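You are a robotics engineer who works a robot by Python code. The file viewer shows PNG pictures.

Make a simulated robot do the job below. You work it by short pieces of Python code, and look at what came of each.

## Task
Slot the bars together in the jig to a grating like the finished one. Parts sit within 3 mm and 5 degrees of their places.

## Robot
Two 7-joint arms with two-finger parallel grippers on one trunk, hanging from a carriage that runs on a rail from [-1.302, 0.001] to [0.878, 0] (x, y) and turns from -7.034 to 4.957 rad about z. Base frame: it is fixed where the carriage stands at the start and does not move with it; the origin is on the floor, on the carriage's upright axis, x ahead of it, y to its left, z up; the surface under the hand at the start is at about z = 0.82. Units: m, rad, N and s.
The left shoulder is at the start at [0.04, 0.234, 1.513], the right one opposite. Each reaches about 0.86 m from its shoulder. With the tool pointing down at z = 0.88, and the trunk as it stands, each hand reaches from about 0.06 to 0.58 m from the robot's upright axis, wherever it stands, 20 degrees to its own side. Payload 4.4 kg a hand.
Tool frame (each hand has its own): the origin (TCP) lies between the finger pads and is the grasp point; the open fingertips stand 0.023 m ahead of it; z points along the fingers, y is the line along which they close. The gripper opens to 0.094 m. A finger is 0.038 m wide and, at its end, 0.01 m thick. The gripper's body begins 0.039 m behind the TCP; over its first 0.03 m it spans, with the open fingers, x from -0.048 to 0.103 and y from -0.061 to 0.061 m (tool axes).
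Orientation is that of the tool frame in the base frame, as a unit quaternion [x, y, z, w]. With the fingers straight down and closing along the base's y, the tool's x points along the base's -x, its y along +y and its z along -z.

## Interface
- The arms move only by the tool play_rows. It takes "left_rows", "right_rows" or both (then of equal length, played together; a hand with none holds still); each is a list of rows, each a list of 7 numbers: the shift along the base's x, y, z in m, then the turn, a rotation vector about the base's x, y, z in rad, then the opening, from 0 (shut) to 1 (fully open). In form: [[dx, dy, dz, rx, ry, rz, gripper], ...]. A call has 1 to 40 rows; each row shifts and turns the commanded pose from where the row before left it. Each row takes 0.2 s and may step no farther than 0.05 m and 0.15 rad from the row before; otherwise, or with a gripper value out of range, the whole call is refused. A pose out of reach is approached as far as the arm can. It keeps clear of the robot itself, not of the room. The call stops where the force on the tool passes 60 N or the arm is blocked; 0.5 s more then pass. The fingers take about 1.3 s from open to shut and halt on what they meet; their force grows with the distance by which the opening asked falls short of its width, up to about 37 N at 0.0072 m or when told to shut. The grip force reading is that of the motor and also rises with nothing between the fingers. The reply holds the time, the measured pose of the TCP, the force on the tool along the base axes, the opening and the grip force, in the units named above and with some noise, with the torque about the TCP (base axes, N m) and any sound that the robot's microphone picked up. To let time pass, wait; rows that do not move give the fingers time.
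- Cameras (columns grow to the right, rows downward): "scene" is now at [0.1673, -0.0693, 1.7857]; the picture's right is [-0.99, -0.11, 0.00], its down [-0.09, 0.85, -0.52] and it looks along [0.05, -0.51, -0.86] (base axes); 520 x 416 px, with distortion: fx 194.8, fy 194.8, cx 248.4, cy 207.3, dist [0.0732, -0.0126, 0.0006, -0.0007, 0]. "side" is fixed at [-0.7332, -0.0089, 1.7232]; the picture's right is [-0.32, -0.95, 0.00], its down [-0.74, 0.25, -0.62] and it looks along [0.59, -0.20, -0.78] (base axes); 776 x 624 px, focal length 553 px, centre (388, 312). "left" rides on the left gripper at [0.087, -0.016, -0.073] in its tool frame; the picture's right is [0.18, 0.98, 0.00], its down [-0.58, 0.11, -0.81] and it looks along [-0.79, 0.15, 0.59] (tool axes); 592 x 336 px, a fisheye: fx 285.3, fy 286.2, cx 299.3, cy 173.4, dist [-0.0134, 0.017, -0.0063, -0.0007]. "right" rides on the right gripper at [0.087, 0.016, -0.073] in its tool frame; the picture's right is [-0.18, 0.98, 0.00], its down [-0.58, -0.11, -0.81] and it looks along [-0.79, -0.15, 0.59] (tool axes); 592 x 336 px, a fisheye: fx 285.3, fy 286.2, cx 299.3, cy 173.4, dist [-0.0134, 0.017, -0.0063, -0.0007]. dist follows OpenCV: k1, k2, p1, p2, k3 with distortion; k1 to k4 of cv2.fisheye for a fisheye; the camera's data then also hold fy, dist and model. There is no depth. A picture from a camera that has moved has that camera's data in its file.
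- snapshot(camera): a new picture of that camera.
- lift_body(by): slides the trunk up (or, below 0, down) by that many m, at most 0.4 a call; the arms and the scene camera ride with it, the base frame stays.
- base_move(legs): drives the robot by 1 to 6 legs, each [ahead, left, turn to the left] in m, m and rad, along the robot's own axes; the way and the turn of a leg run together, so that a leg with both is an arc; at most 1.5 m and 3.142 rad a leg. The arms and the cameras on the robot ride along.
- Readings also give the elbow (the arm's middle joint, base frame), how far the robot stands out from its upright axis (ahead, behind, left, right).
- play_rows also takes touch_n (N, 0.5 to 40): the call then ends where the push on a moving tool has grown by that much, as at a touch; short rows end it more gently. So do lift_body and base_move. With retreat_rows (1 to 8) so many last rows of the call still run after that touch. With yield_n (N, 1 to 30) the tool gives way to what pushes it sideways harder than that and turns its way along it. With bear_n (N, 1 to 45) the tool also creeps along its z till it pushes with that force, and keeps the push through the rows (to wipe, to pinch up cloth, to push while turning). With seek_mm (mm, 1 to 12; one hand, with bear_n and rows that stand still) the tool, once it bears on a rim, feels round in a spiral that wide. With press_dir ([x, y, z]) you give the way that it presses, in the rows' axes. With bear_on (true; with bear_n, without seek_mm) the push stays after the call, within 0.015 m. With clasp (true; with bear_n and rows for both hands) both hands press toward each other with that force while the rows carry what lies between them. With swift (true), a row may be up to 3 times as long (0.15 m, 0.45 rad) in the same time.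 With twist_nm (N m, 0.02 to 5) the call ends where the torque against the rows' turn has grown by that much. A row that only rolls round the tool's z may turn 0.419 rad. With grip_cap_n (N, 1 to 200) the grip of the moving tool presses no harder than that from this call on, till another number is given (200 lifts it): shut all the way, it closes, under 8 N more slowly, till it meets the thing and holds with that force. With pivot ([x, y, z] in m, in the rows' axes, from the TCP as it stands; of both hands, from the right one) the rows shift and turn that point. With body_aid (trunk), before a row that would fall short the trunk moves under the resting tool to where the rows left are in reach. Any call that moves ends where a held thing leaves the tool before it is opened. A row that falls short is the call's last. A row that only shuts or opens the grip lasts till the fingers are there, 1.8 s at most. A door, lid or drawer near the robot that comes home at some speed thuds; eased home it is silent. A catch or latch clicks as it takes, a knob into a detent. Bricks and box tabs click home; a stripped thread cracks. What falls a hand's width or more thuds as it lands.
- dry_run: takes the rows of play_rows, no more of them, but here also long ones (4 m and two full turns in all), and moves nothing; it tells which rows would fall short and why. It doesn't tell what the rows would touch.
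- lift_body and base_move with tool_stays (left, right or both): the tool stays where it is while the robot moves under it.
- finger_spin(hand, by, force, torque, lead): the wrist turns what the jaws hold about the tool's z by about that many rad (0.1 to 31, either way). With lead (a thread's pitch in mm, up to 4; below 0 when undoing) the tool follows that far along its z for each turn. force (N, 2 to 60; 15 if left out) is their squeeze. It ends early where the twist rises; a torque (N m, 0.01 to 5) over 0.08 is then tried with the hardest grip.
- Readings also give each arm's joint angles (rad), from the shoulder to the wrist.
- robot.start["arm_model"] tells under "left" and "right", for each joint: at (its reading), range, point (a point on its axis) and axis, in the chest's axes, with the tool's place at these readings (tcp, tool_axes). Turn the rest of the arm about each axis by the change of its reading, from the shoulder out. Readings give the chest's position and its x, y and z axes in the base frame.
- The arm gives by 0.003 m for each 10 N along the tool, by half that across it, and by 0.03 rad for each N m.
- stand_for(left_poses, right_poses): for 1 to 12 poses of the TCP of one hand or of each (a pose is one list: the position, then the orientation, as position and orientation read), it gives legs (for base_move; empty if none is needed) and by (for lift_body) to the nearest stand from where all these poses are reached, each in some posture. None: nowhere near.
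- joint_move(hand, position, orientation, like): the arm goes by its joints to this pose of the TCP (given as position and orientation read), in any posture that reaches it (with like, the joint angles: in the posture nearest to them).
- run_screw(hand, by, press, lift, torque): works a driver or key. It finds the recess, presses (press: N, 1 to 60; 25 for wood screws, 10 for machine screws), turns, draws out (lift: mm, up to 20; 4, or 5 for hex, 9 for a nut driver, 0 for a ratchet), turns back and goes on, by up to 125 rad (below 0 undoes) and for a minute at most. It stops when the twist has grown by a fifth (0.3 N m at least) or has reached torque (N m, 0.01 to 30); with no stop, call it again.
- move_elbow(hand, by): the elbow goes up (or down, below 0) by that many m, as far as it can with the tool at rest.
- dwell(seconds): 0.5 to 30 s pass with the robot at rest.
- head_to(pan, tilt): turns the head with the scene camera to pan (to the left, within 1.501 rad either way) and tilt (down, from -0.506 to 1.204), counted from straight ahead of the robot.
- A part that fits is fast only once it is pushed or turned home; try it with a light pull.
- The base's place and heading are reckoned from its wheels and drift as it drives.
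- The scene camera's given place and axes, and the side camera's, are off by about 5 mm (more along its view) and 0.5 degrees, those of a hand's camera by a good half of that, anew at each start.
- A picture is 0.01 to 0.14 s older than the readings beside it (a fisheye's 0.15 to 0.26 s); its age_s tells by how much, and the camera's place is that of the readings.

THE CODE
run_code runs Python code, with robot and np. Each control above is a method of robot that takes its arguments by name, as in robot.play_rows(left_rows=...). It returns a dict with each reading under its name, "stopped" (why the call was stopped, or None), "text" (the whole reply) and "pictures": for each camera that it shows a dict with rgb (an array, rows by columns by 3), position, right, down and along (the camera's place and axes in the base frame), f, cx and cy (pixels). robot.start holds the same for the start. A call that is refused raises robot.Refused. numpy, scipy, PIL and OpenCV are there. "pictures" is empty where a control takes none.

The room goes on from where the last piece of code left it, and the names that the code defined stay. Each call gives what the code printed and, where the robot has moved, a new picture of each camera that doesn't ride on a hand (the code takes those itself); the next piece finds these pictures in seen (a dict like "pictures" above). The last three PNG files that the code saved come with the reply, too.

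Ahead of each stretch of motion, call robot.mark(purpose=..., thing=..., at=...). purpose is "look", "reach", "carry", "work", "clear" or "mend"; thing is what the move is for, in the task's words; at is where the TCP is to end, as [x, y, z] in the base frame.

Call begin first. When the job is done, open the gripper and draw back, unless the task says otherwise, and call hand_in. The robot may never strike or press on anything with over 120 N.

Request:
begin()

```text
The code runs in /workdir/runs/start0.
t: 0.0
left_position: [0.4475, -0.0244, 1.1375]
left_orientation: [0.0, 1.0, 0.0, 0.0]
left_force: [0.1, -0.4, 0.2]
left_moment: [0.0, 0.01, 0.03]
left_opening: 0.0939
left_finger_force: 0.0
left_joint angles: [0.681, 0.122, -1.037, 1.623, 0.661, -1.854, 1.108]
left_elbow: [0.2884, 0.2526, 1.2286]
right_position: [0.3599, -0.4783, 1.0984]
right_orientation: [-0.001, 1.0, -0.001, 0.0]
right_force: [1.5, -0.5, -0.5]
right_moment: [0.01, 0.0, 0.03]
right_opening: 0.094
right_finger_force: 0.0
right_joint angles: [-0.056, 1.152, -0.333, 1.84, 1.049, -1.339, 0.389]
right_elbow: [0.0596, -0.5732, 1.3507]
trunk travel left (down, up): [-0.65, 0.12]
robot x, y, heading: [0.003, 0.0001, -0.001]
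stands out: [0.5, 0.094, 0.324, 0.651]
chest position: [0.0005, 0.0, 1.5139]
chest axes: [[1.0, 0.0, 0.0], [0.0, 1.0, 0.0], [0.0, 0.0, 1.0]]
head pan, tilt: [-1.466, 1.03]
at 0 s; pictures: scene, side
```

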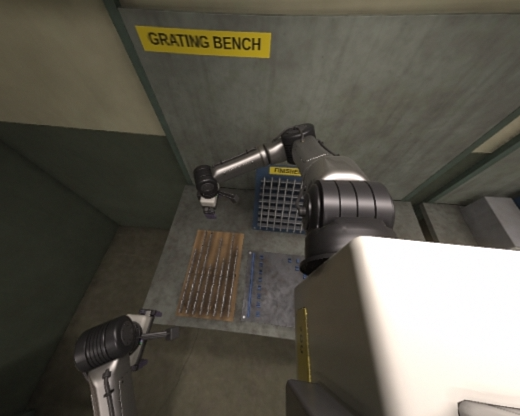

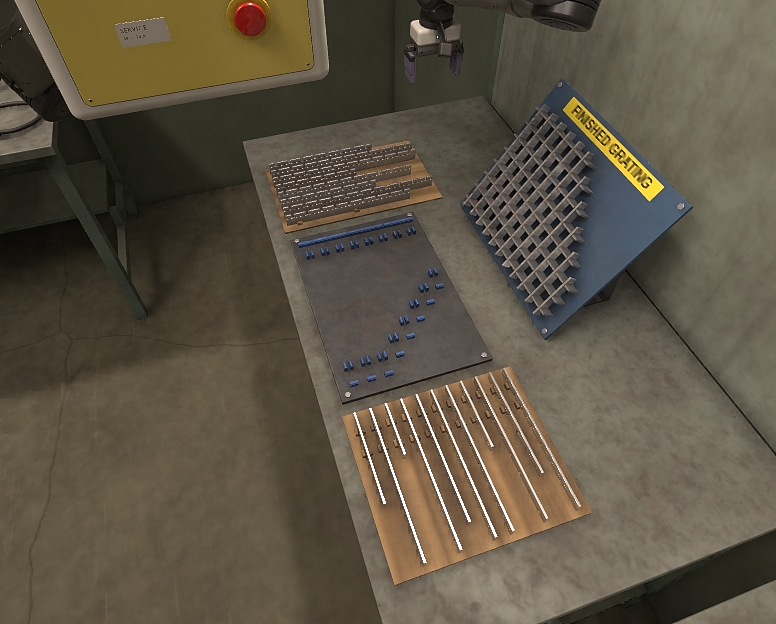

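```python
from PIL import Image
import cv2, os
print(os.getcwd())
print(robot.start.keys())
P=robot.start['pictures']
for k,v in P.items():
    print(k,{a:(b if a!='rgb' else b.shape) for a,b in v.items()})
def save(img,name,box=None,s=1):
    im=Image.fromarray(img)
    if box: im=im.crop(box)
    if s!=1: im=im.resize((int(im.width*s),int(im.height*s)),Image.LANCZOS)
    im.save(name)
save(P['side']['rgb'],'a.png',(240,120,480,420),4)
save(P['side']['rgb'],'b.png',(440,60,710,350),4)
save(P['side']['rgb'],'c.png',(330,350,610,600),4)
print(robot.start['arm_model'])
```

```text
/workdir/runs/start0
dict_keys(['stopped', 'text', 't', 'left_position', 'left_orientation', 'left_force', 'left_moment', 'left_opening', 'left_finger_force', 'left_joint angles', 'left_elbow', 'right_position', 'right_orientation', 'right_force', 'right_moment', 'right_opening', 'right_finger_force', 'right_joint angles', 'right_elbow', 'trunk travel left (down, up)', 'robot x, y, heading', 'stands out', 'chest position', 'chest axes', 'head pan, tilt', 'pictures', 'arm_model'])
scene {'position': array([ 0.1673, -0.0693,  1.7857]), 'right': array([-0.9944, -0.1054,  0.    ]), 'down': array([-0.0903,  0.8521, -0.5156]), 'along': array([ 0.0543, -0.5127, -0.8568]), 'f': 194.8, 'cx': 248.4, 'cy': 207.3, 'fy': 194.8, 'dist': array([ 0.0732, -0.0126,  0.0006, -0.0007,  0.    ]), 'model': 'radial', 'age_s': 0.094, 'rgb': (416, 520, 3)}
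right {'position': array([ 0.2725, -0.4626,  1.1712]), 'right': array([ 0.1828,  0.9832, -0.0027]), 'down': array([ 0.5823, -0.1061,  0.806 ]), 'along': array([ 0.7922, -0.1488, -0.5919]), 'f': 285.3, 'cx': 299.3, 'cy': 173.4, 'fy': 286.2, 'dist': array([-0.0134,  0.017 , -0.0063, -0.0007]), 'model': 'fisheye', 'age_s': 0.229, 'rgb': (336, 592, 3)}
left {'position': array([ 0.3607, -0.0421,  1.2085]), 'right': array([-1.832e-01,  9.831e-01,  6.000e-04]), 'down': array([0.5817, 0.108 , 0.8062]), 'along': array([ 0.7924,  0.1481, -0.5917]), 'f': 285.3, 'cx': 299.3, 'cy': 173.4, 'fy': 286.2, 'dist': array([-0.0134,  0.017 , -0.0063, -0.0007]), 'model': 'fisheye', 'age_s': 0.194, 'rgb': (336, 592, 3)}
side {'position': array([-0.7332, -0.0089,  1.7232]), 'right': array([-0.3177, -0.9482,  0.    ]), 'down': array([-0.7423,  0.2487, -0.6222]), 'along': array([ 0.59  , -0.1977, -0.7828]), 'f': 552.9, 'cx': 388.0, 'cy': 312.0, 'age_s': 0.089, 'rgb': (624, 776, 3)}
{'left': {'at': [0.67998, 0.12252, -1.03603, 1.62333, 0.66113, -1.85389, 1.10794], 'range': [[-1.15192, 2.96706], [-0.40143, 2.56563], [-2.56563, 2.56563], [0.03491, 2.51327], [-2.86234, 2.86234], [-2.00713, 2.00713], [-3.00197, 3.00197]], 'point': [[0.04, 0.1614, 0.0], [0.04, 0.2343, 0.0], [0.1101, 0.2481, -0.0867], [0.2882, 0.2534, -0.2815], [0.3531, 0.1663, -0.2762], [0.4481, -0.0238, -0.2144], [0.448, -0.0238, -0.2694]], 'axis': [[0.0, -1.0, 0.0], [0.7776, 0.0, 0.6288], [-0.6241, -0.1221, 0.7717], [-0.6298, -0.5059, -0.5894], [-0.429, 0.8591, -0.279], [-0.8947, -0.4467, 0.0003], [0.0004, -0.0002, 1.0]], 'slides': [False, False, False, False, False, False, False], 'tcp': [0.448, -0.0238, -0.3764], 'tool_axes': [[-1.0, -0.0002, 0.0004], [-0.0002, 1.0, 0.0002], [-0.0004, 0.0002, -1.0]]}, 'right': {'at': [-0.05568, 1.15192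, -0.33301, 1.83993, 1.04824, -1.33884, 0.38991], 'range': [[-1.15192, 2.96706], [-0.40143, 2.56563], [-2.56563, 2.56563], [0.03491, 2.51327], [-2.86234, 2.86234], [-2.00713, 2.00713], [-3.00197, 3.00197]], 'point': [[0.04, -0.1614, 0.0], [0.04, -0.2344, 0.0], [0.0375, -0.337, -0.0456], [0.0605, -0.5723, -0.163], [0.1612, -0.5601, -0.2022], [0.3603, -0.478, -0.2531], [0.3603, -0.478, -0.3081]], 'axis': [[0.0, -1.0, 0.0], [-0.9984, 0.0, 0.0557], [-0.0227, -0.9135, -0.4061], [0.3745, -0.3844, 0.8438], [0.8996, 0.3711, -0.2302], [0.3815, -0.9244, 0.001], [0.0, -0.0011, -1.0]], 'slides': [False, False, False, False, False, False, False], 'tcp': [0.3603, -0.4781, -0.4151], 'tool_axes': [[-1.0, -0.0016, 0.0], [-0.0016, 1.0, -0.0011], [0.0, -0.0011, -1.0]]}}
at 0 s; pictures: a.png, b.png, c.png
```

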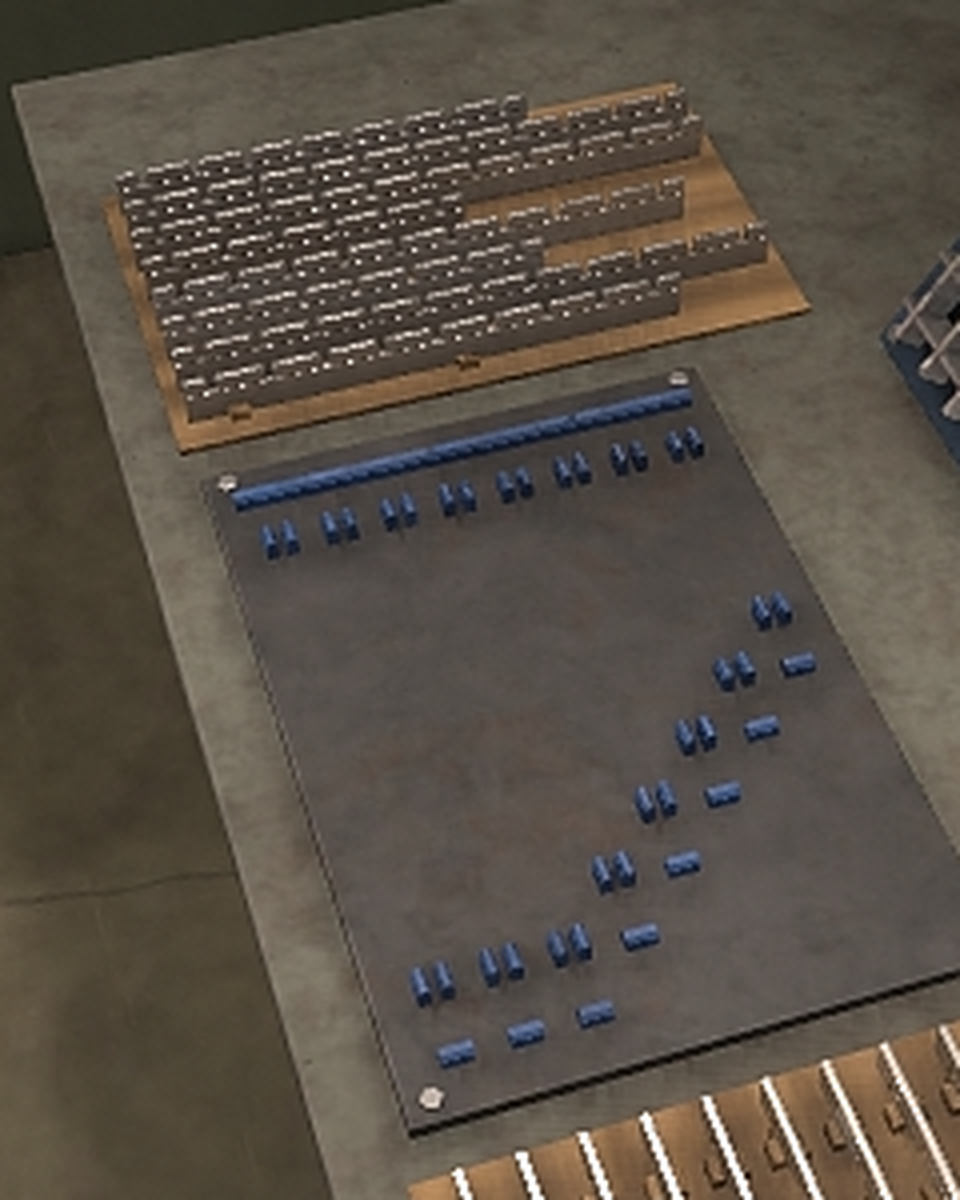

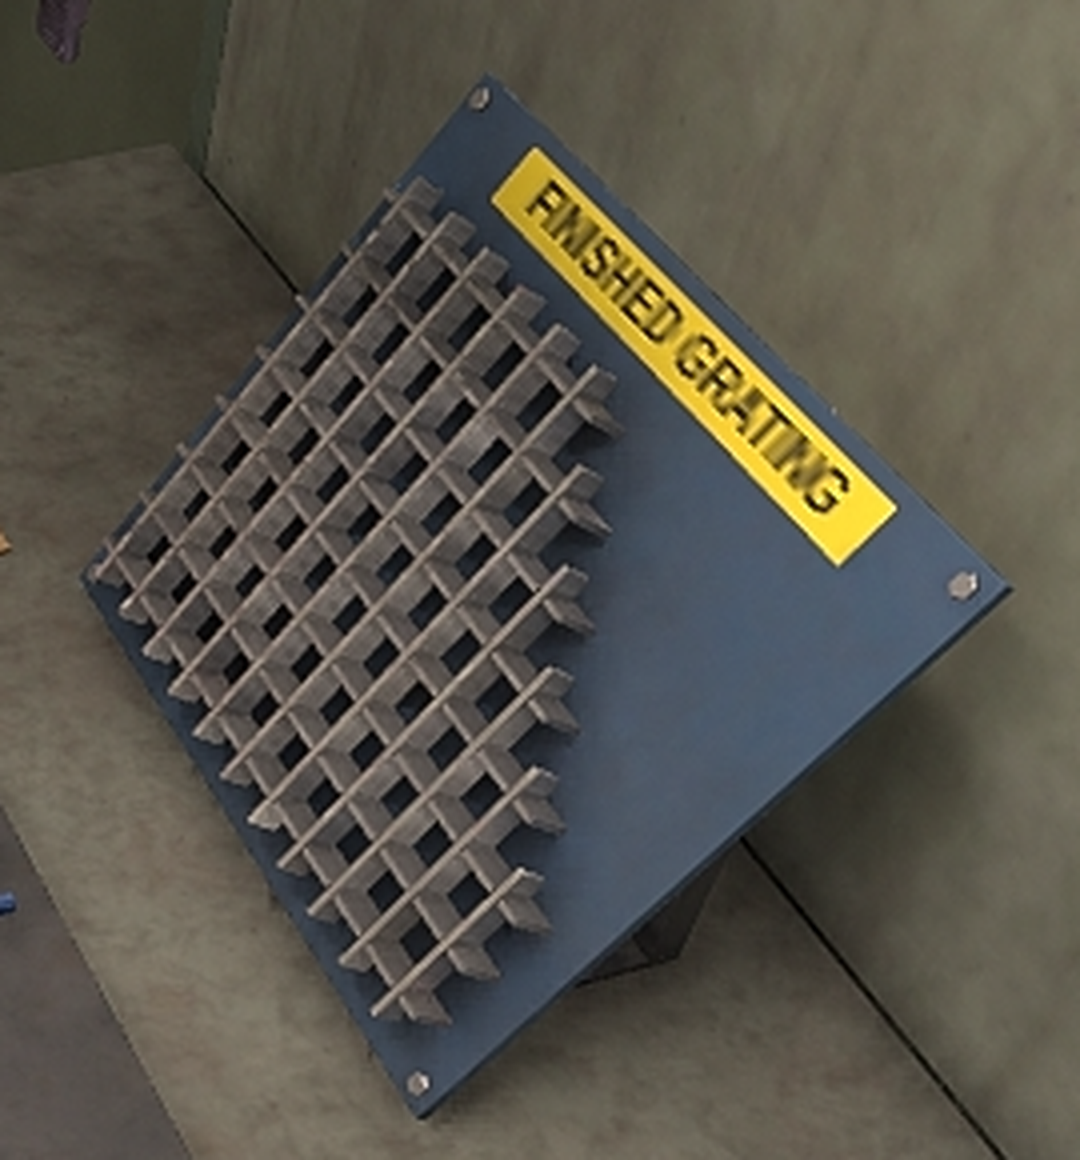

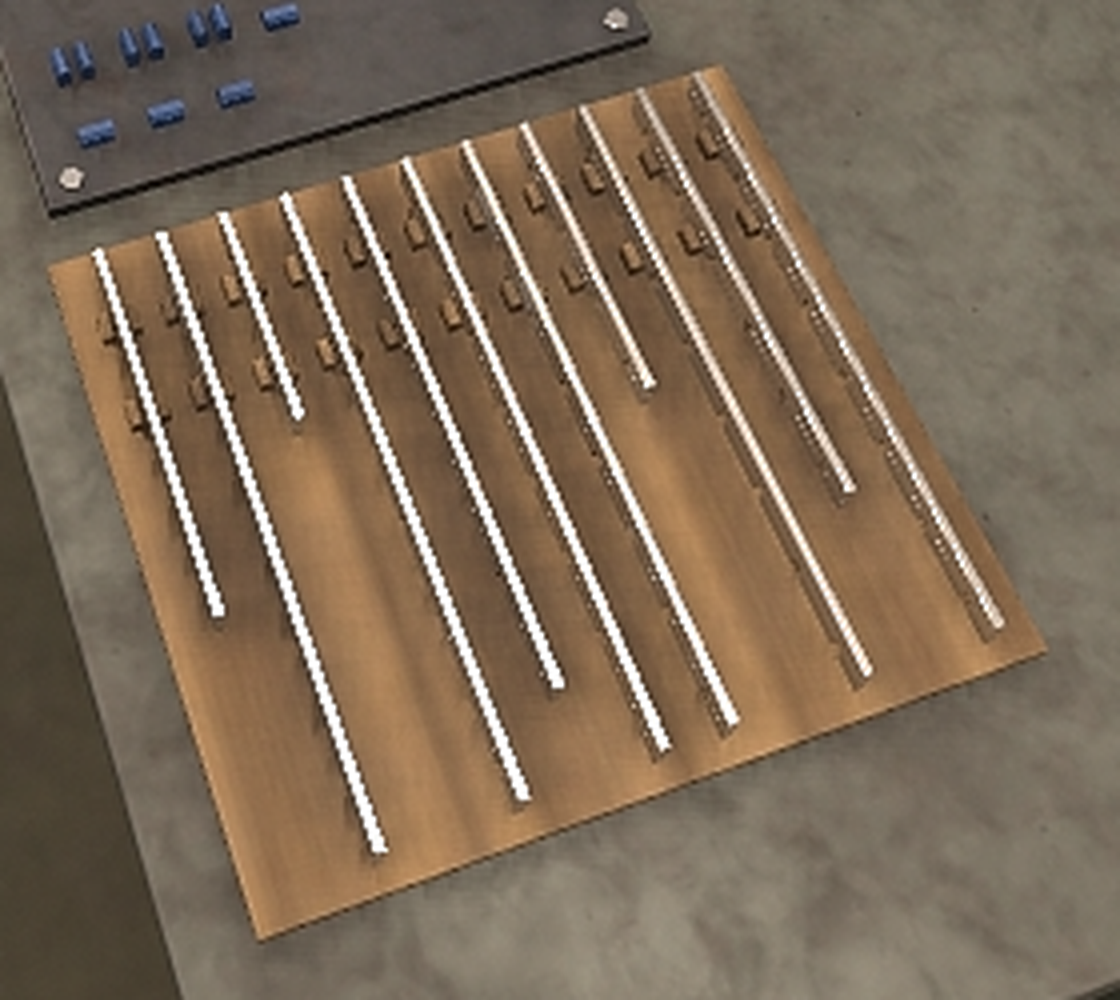

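```python
save(P['scene']['rgb'],'a.png',(150,150,330,340),6)
save(P['right']['rgb'],'b.png',None,2)
save(P['left']['rgb'],'c.png',None,2)
```

```text
at 0 s; pictures: a.png, b.png, c.png
```

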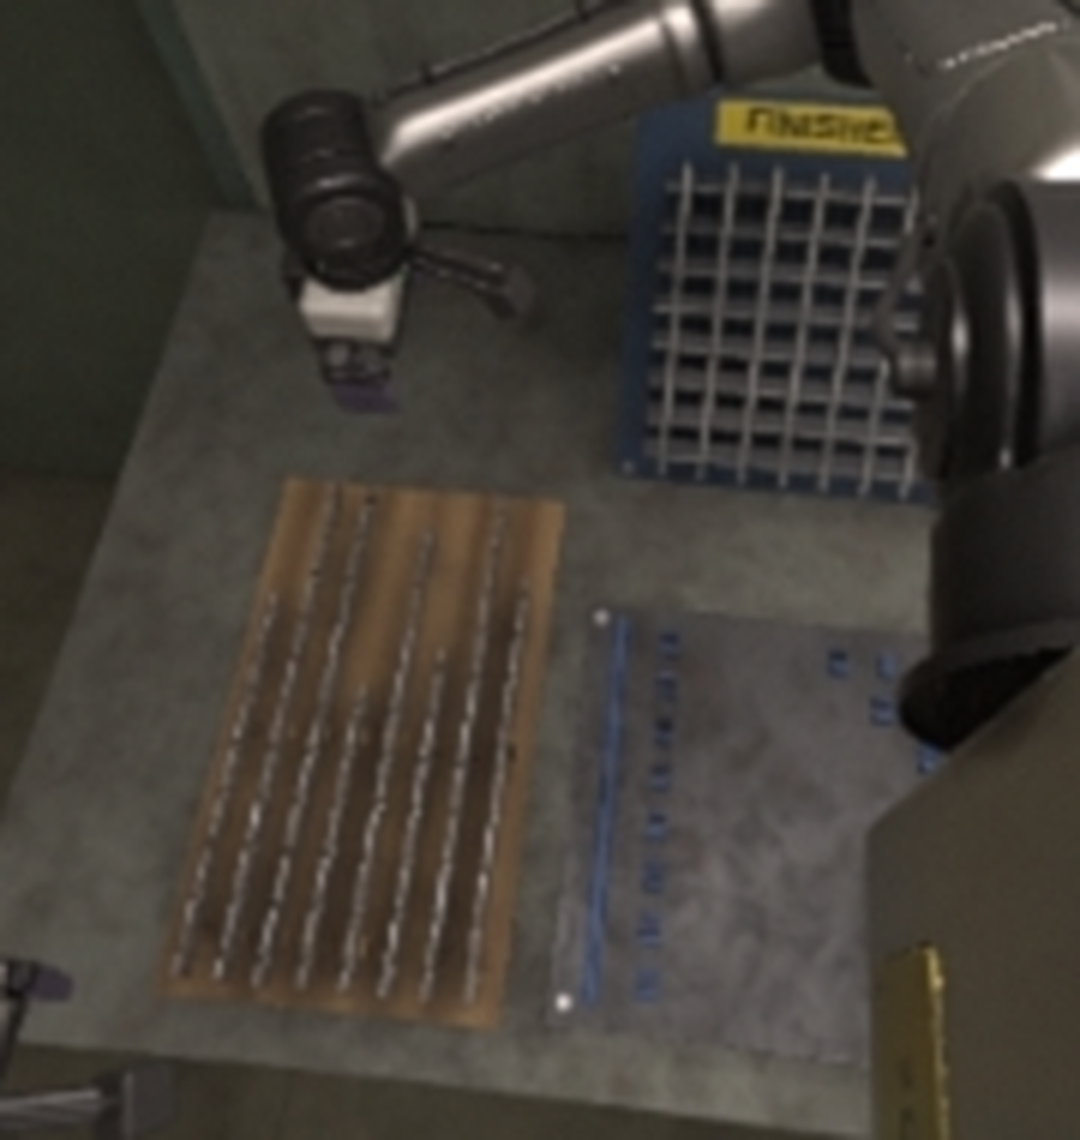

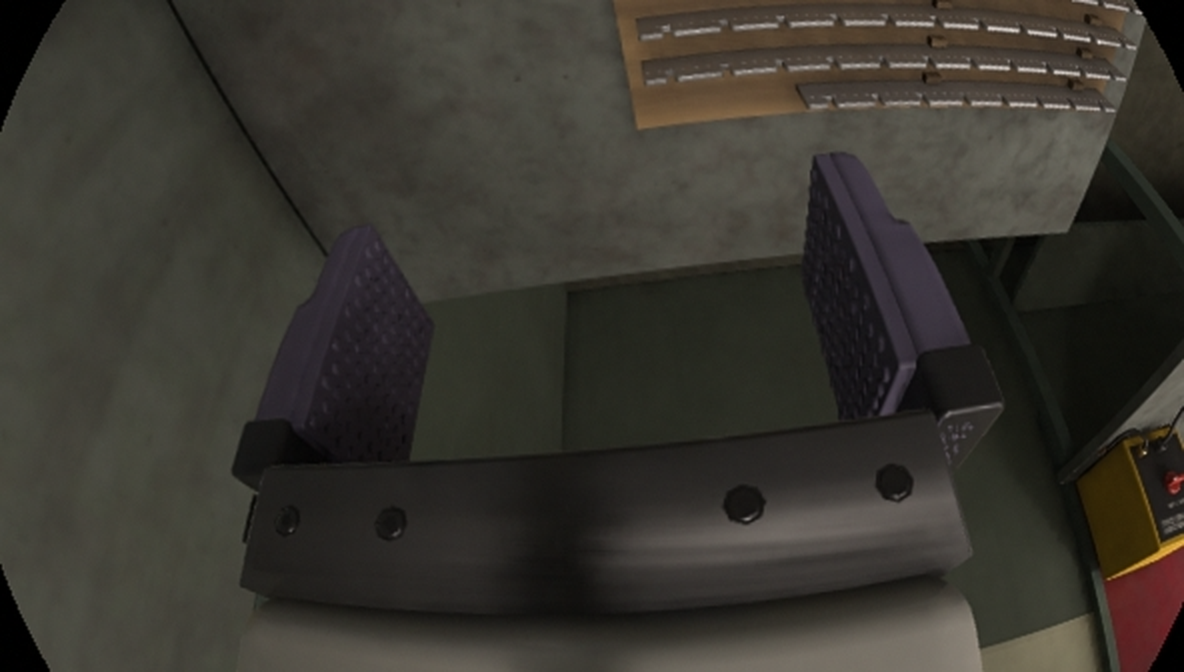

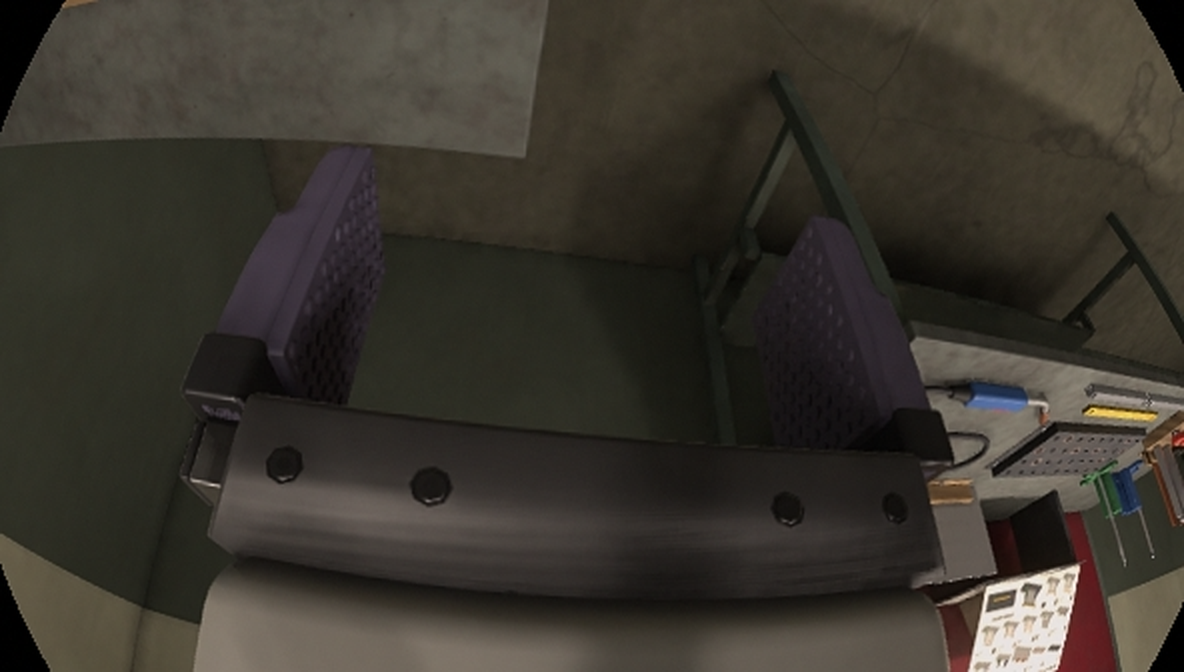

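```python
from scipy.spatial.transform import Rotation as Rot
def camR(c): return np.array([c['right'],c['down'],c['along']],float)
def proj(c,X):
    X=np.asarray(X,float); sh=X.shape[:-1]; X=X.reshape(-1,3)
    q=(X-np.array(c['position']))@camR(c).T
    m=c.get('model'); f=c['f']; fy=c.get('fy',f)
    if m=='fisheye':
        r=np.hypot(q[:,0],q[:,1]); th=np.arctan2(r,q[:,2]); k=c['dist']
        td=th*(1+k[0]*th**2+k[1]*th**4+k[2]*th**6+k[3]*th**8)
        x=q[:,0]/np.maximum(r,1e-9)*td; y=q[:,1]/np.maximum(r,1e-9)*td
    else:
        x=q[:,0]/q[:,2]; y=q[:,1]/q[:,2]
        if m=='radial':
            k1,k2,p1,p2,k3=c['dist']; r2=x*x+y*y; g=1+k1*r2+k2*r2**2+k3*r2**3
            x,y=x*g+2*p1*x*y+p2*(r2+2*x*x), y*g+p1*(r2+2*y*y)+2*p2*x*y
    return np.stack([f*x+c['cx'],fy*y+c['cy']],-1).reshape(sh+(2,))
def ray(c,uv):
    uv=np.asarray(uv,float).reshape(-1,2)
    f=c['f']; fy=c.get('fy',f); m=c.get('model')
    x=(uv[:,0]-c['cx'])/f; y=(uv[:,1]-c['cy'])/fy
    if m=='fisheye':
        td=np.hypot(x,y); th=td.copy(); k=c['dist']
        for _ in range(20): th=td/(1+k[0]*th**2+k[1]*th**4+k[2]*th**6+k[3]*th**8)
        d=np.stack([x/np.maximum(td,1e-9)*np.sin(th),y/np.maximum(td,1e-9)*np.sin(th),np.cos(th)],-1)
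    else:
        if m=='radial':
            K=np.array([[f,0,c['cx']],[0,fy,c['cy']],[0,0,1]])
            p=cv2.undistortPoints(uv.reshape(-1,1,2),K,np.array(c['dist'])).reshape(-1,2); x,y=p[:,0],p[:,1]
        d=np.stack([x,y,np.ones_like(x)],-1)
    d=d@camR(c); return d/np.linalg.norm(d,axis=1,keepdims=True)
def hit(c,uv,z):
    d=ray(c,uv); p=np.array(c['position']); t=(z-p[2])/d[:,2]
    return p+d*t[:,None]
def ortho(c,xr,yr,z,res=0.001,img=None,grid=0.05):
    # picture: right = -x, down = +y (as one stands on the rail facing the bench)
    xs=np.arange(xr[1],xr[0],-res); ys=np.arange(yr[0],yr[1],res)
    X,Y=np.meshgrid(xs,ys); uv=proj(c,np.stack([X,Y,np.full_like(X,z)],-1)).astype(np.float32)
    o=cv2.remap(c['rgb'] if img is None else img,uv[...,0],uv[...,1],cv2.INTER_CUBIC)
    o=np.ascontiguousarray(np.clip(o,0,255).astype(np.uint8))
    if grid:
        for x in np.arange(np.ceil(xr[0]/grid)*grid,xr[1],grid):
            u=int(round((xr[1]-x)/res)); cv2.line(o,(u,0),(u,10),(255,255,0),1); cv2.putText(o,'%.2f'%x,(u-15,22),0,0.35,(255,255,0),1)
        for y in np.arange(np.ceil(yr[0]/grid)*grid,yr[1],grid):
            v=int(round((y-yr[0])/res)); cv2.line(o,(0,v),(10,v),(255,255,0),1); cv2.putText(o,'%.2f'%y,(12,v+4),0,0.35,(255,255,0),1)
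    return o
def avg(cam,n=6):
    L=[robot.snapshot(camera=cam)['pictures'][cam] for _ in range(n)]
    c=dict(L[-1]); c['rgb']=np.round(np.mean([l['rgb'].astype(float) for l in L],0)).astype(np.uint8); return c
S0=avg('side',8); C0=avg('scene',8); R0=avg('right',6)
save(ortho(S0,(-0.7,0.65),(-0.8,-0.1),0.82,0.001),'a.png')
save(ortho(C0,(-0.7,0.65),(-0.8,-0.1),0.82,0.001),'b.png')
save(ortho(R0,(-0.7,0.65),(-0.8,-0.1),0.82,0.001),'c.png')
print(robot.snapshot(camera='side')['text'])
```

```text
taken
at 0 s; pictures: a.png, b.png, c.png
```

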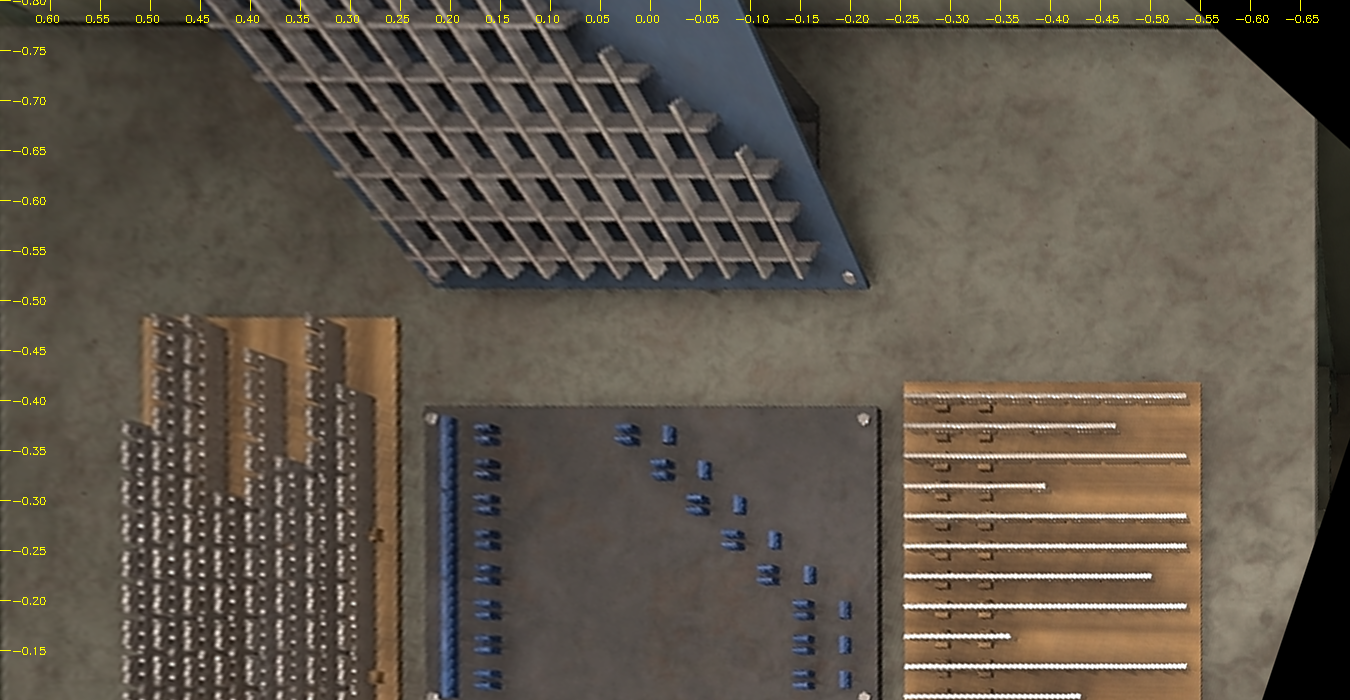

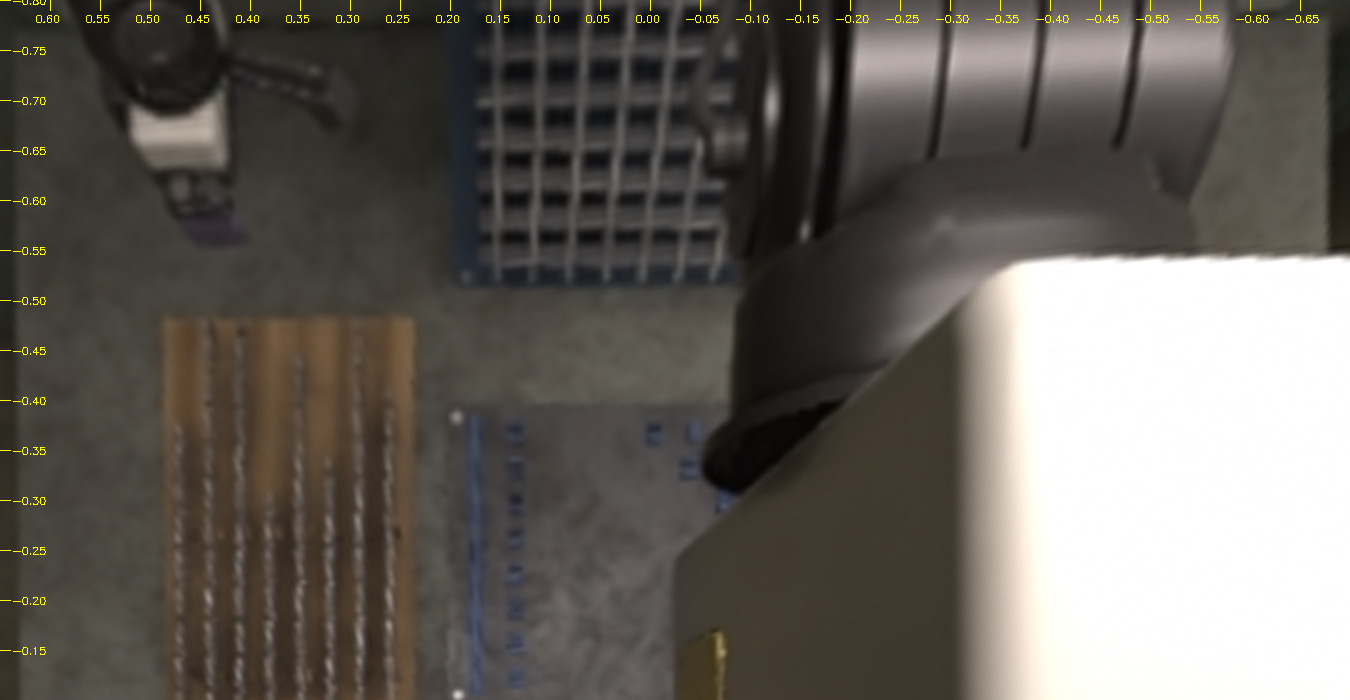

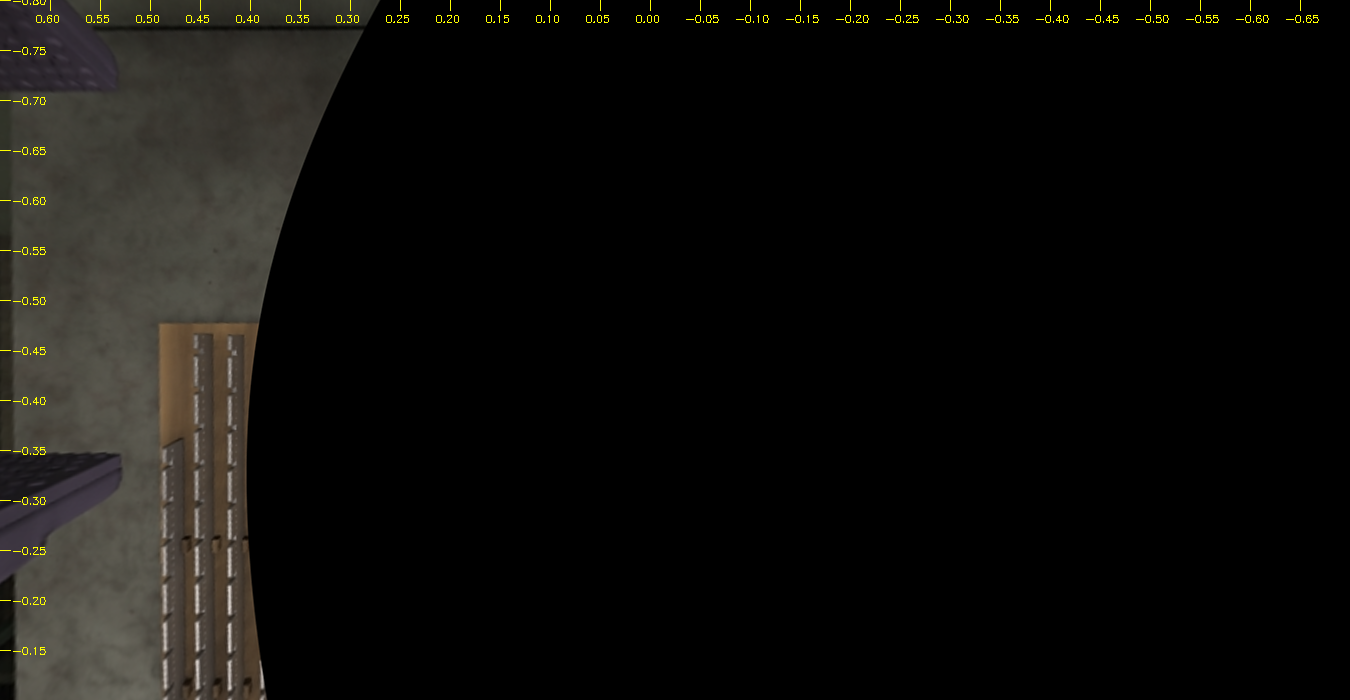

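```python
save(R0['rgb'],'a.png',(300,0,450,70),9)
save(R0['rgb'],'b.png',(440,0,590,70),9)
save(ortho(S0,(-0.25,0.55),(-0.5,-0.05),0.83,0.0005,grid=0.05),'c.png')
```

```text
at 0 s; pictures: a.png, b.png, c.png
```

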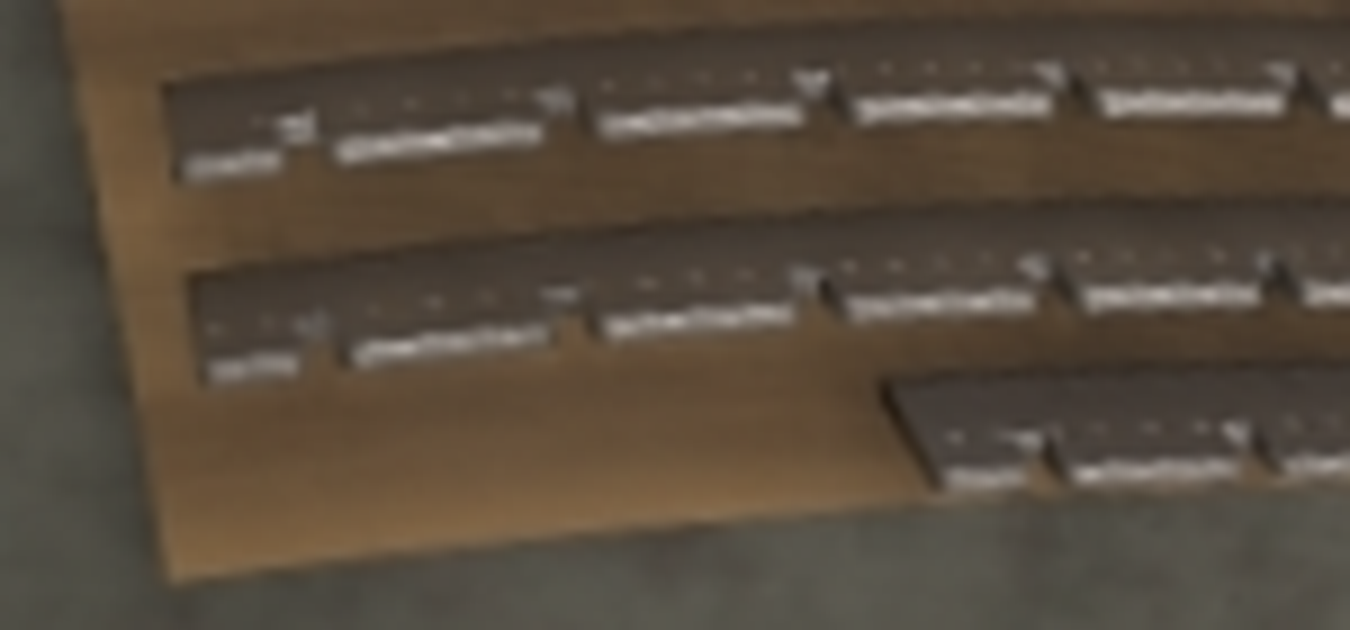

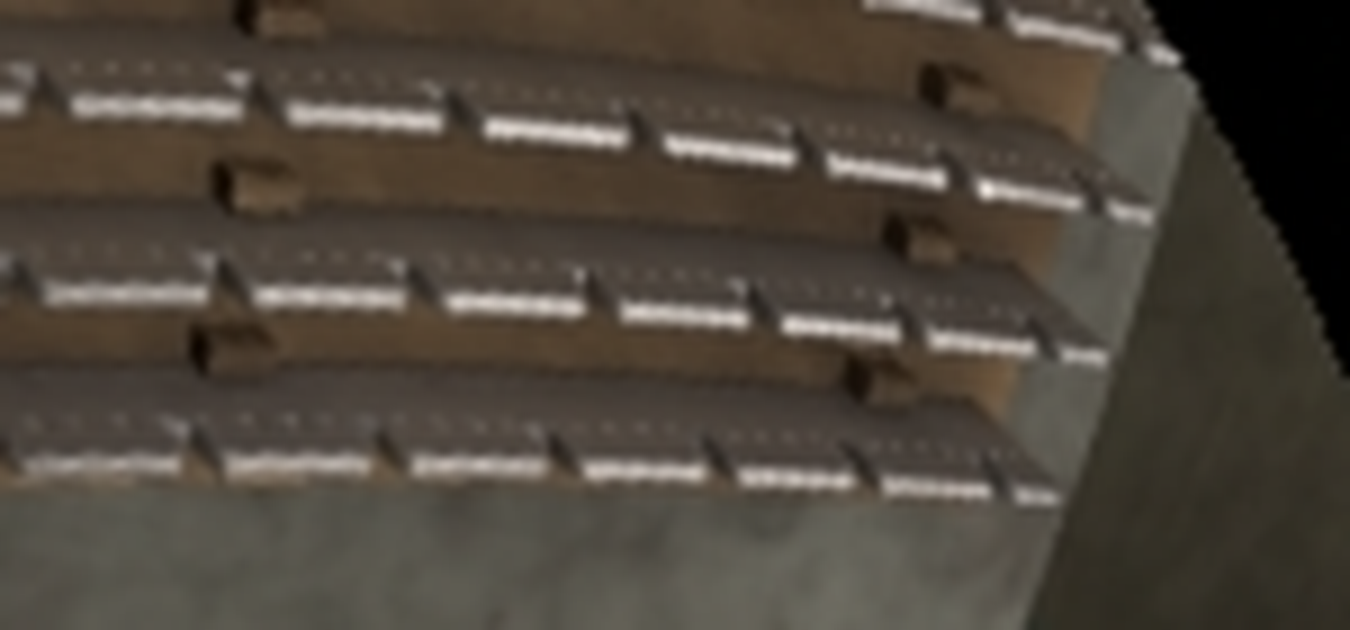

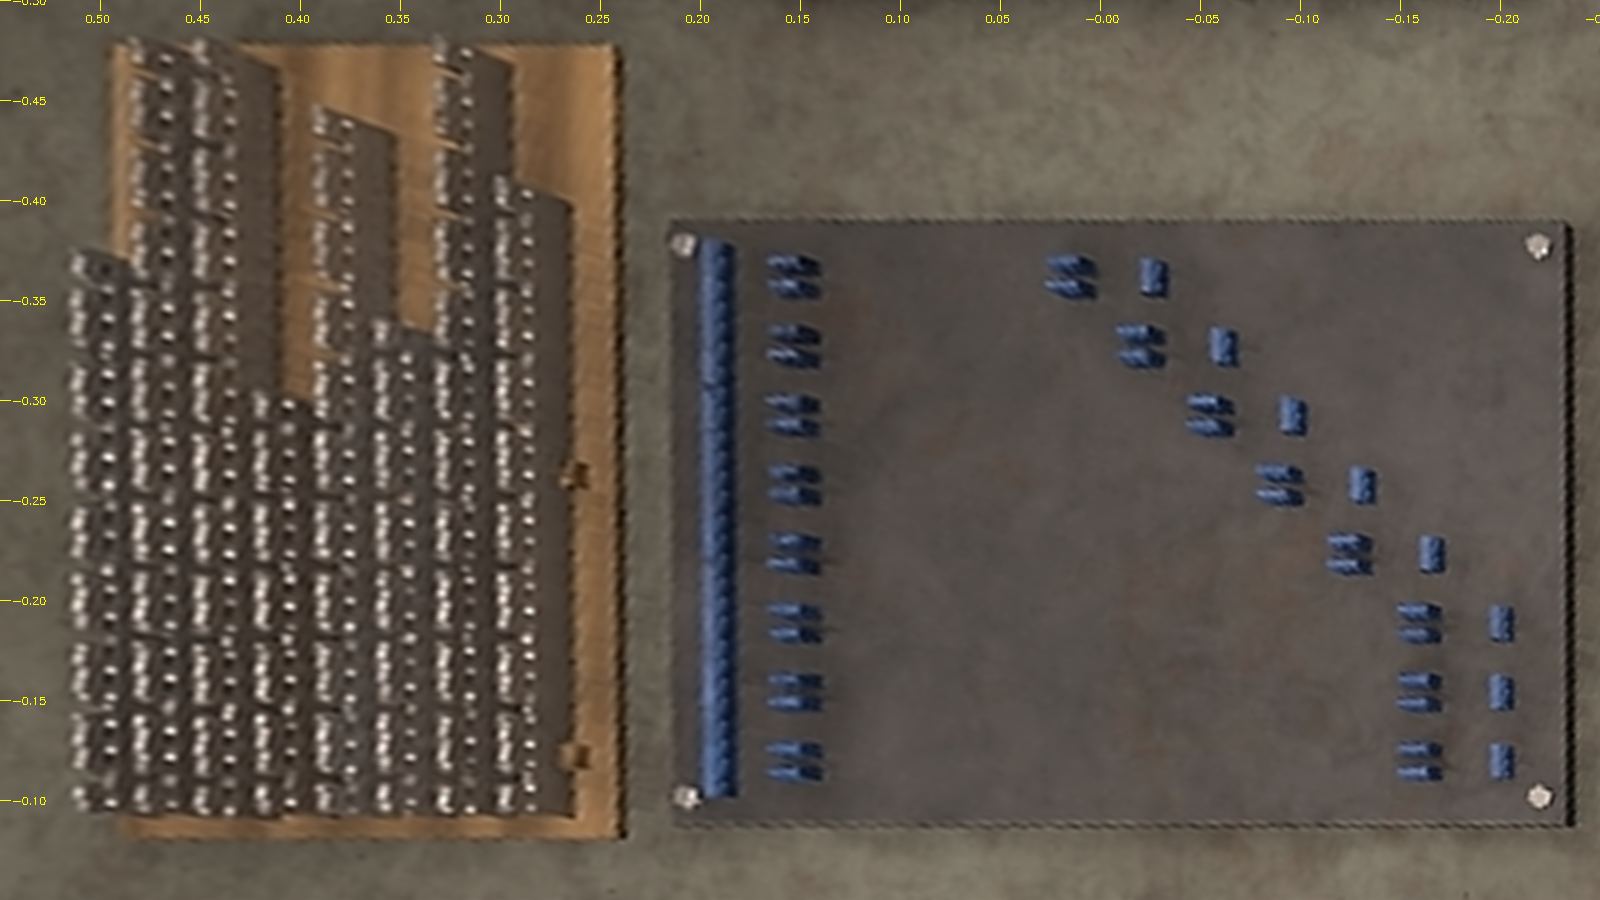

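```python
def tri(obs):
    A=np.zeros((3,3)); b=np.zeros(3); L=[]
    for c,uv in obs:
        d=ray(c,uv)[0]; p=np.array(c['position']); M=np.eye(3)-np.outer(d,d); A+=M; b+=M@p; L.append((M,p))
    X=np.linalg.solve(A,b); return X.round(4),[round(float(np.linalg.norm(M@(X-p))),4) for M,p in L]
print('board top left',tri([(S0,(561.5,78)),(C0,(256.7,166.2))]))
print('board bolt',tri([(S0,(464,203)),(C0,(254.3,227.5))]))
print('jig bolt far',tri([(S0,(409.4,214)),(C0,(249.8,252.3))]))
print('jig bolt near',tri([(S0,(296.5,240.3)),(C0,(243.4,316.4))]))
print('tray corner',tri([(S0,(442,196)),(C0,(243.7,233))]))
def quat(yaw):
    # tool z down, tool x at heading yaw
    x=np.array([np.cos(yaw),np.sin(yaw),0]); z=np.array([0,0,-1.]); y=np.cross(z,x)
    return Rot.from_matrix(np.stack([x,y,z],1)).as_quat()
def pose(p,yaw): return list(p)+list(quat(yaw))
d=np.radians
for ya,yb in [(90,0),(90,180),(-90,0),(-90,180)]:
    L=[pose((0.26,-0.25,0.86),d(ya)),pose((0.47,-0.23,0.86),d(ya)),pose((0.44,-0.28,0.86),d(ya)),pose((0,-0.12,0.86),d(yb)),pose((0.08,-0.365,0.86),d(yb))]
    r=robot.stand_for(left_poses=L); print('L',ya,yb,r['text'])
    R=[pose((-0.39,-0.405,0.86),d(yb)),pose((-0.33,-0.105,0.86),d(yb)),pose((0.165,-0.24,0.86),d(ya)),pose((-0.19,-0.155,0.86),d(ya))]
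    r=robot.stand_for(right_poses=R); print('R',ya,yb,r['text'])
print([m for m in dir(robot) if not m.startswith('_')])
```

```text
board top left (array([ 0.1944, -0.6964,  1.1206]), [0.006, 0.006])
board bolt (array([ 0.1826, -0.508 ,  0.8506]), [0.0006, 0.0006])
jig bolt far (array([ 0.1928, -0.3738,  0.8455]), [0.0014, 0.0014])
jig bolt near (array([ 0.1919, -0.1026,  0.844 ]), [0.0023, 0.0023])
tray corner (array([ 0.2353, -0.4745,  0.8399]), [0.0016, 0.0016])
L 90 0 legs: [[0.0, 0.0, -1.047]]
by: -0.2
R 90 0 legs: []
by: -0.2
L 90 180 legs: [[0.0, 0.0, -1.047]]
by: -0.2
R 90 180 legs: []
by: -0.2
L -90 0 legs: [[0.0, 0.0, -1.047]]
by: -0.2
R -90 0 legs: []
by: -0.2
L -90 180 legs: [[0.0, 0.0, -1.047]]
by: -0.2
R -90 180 legs: []
by: -0.2
['Refused', 'start']
at 0 s; pictures: scene, side
```

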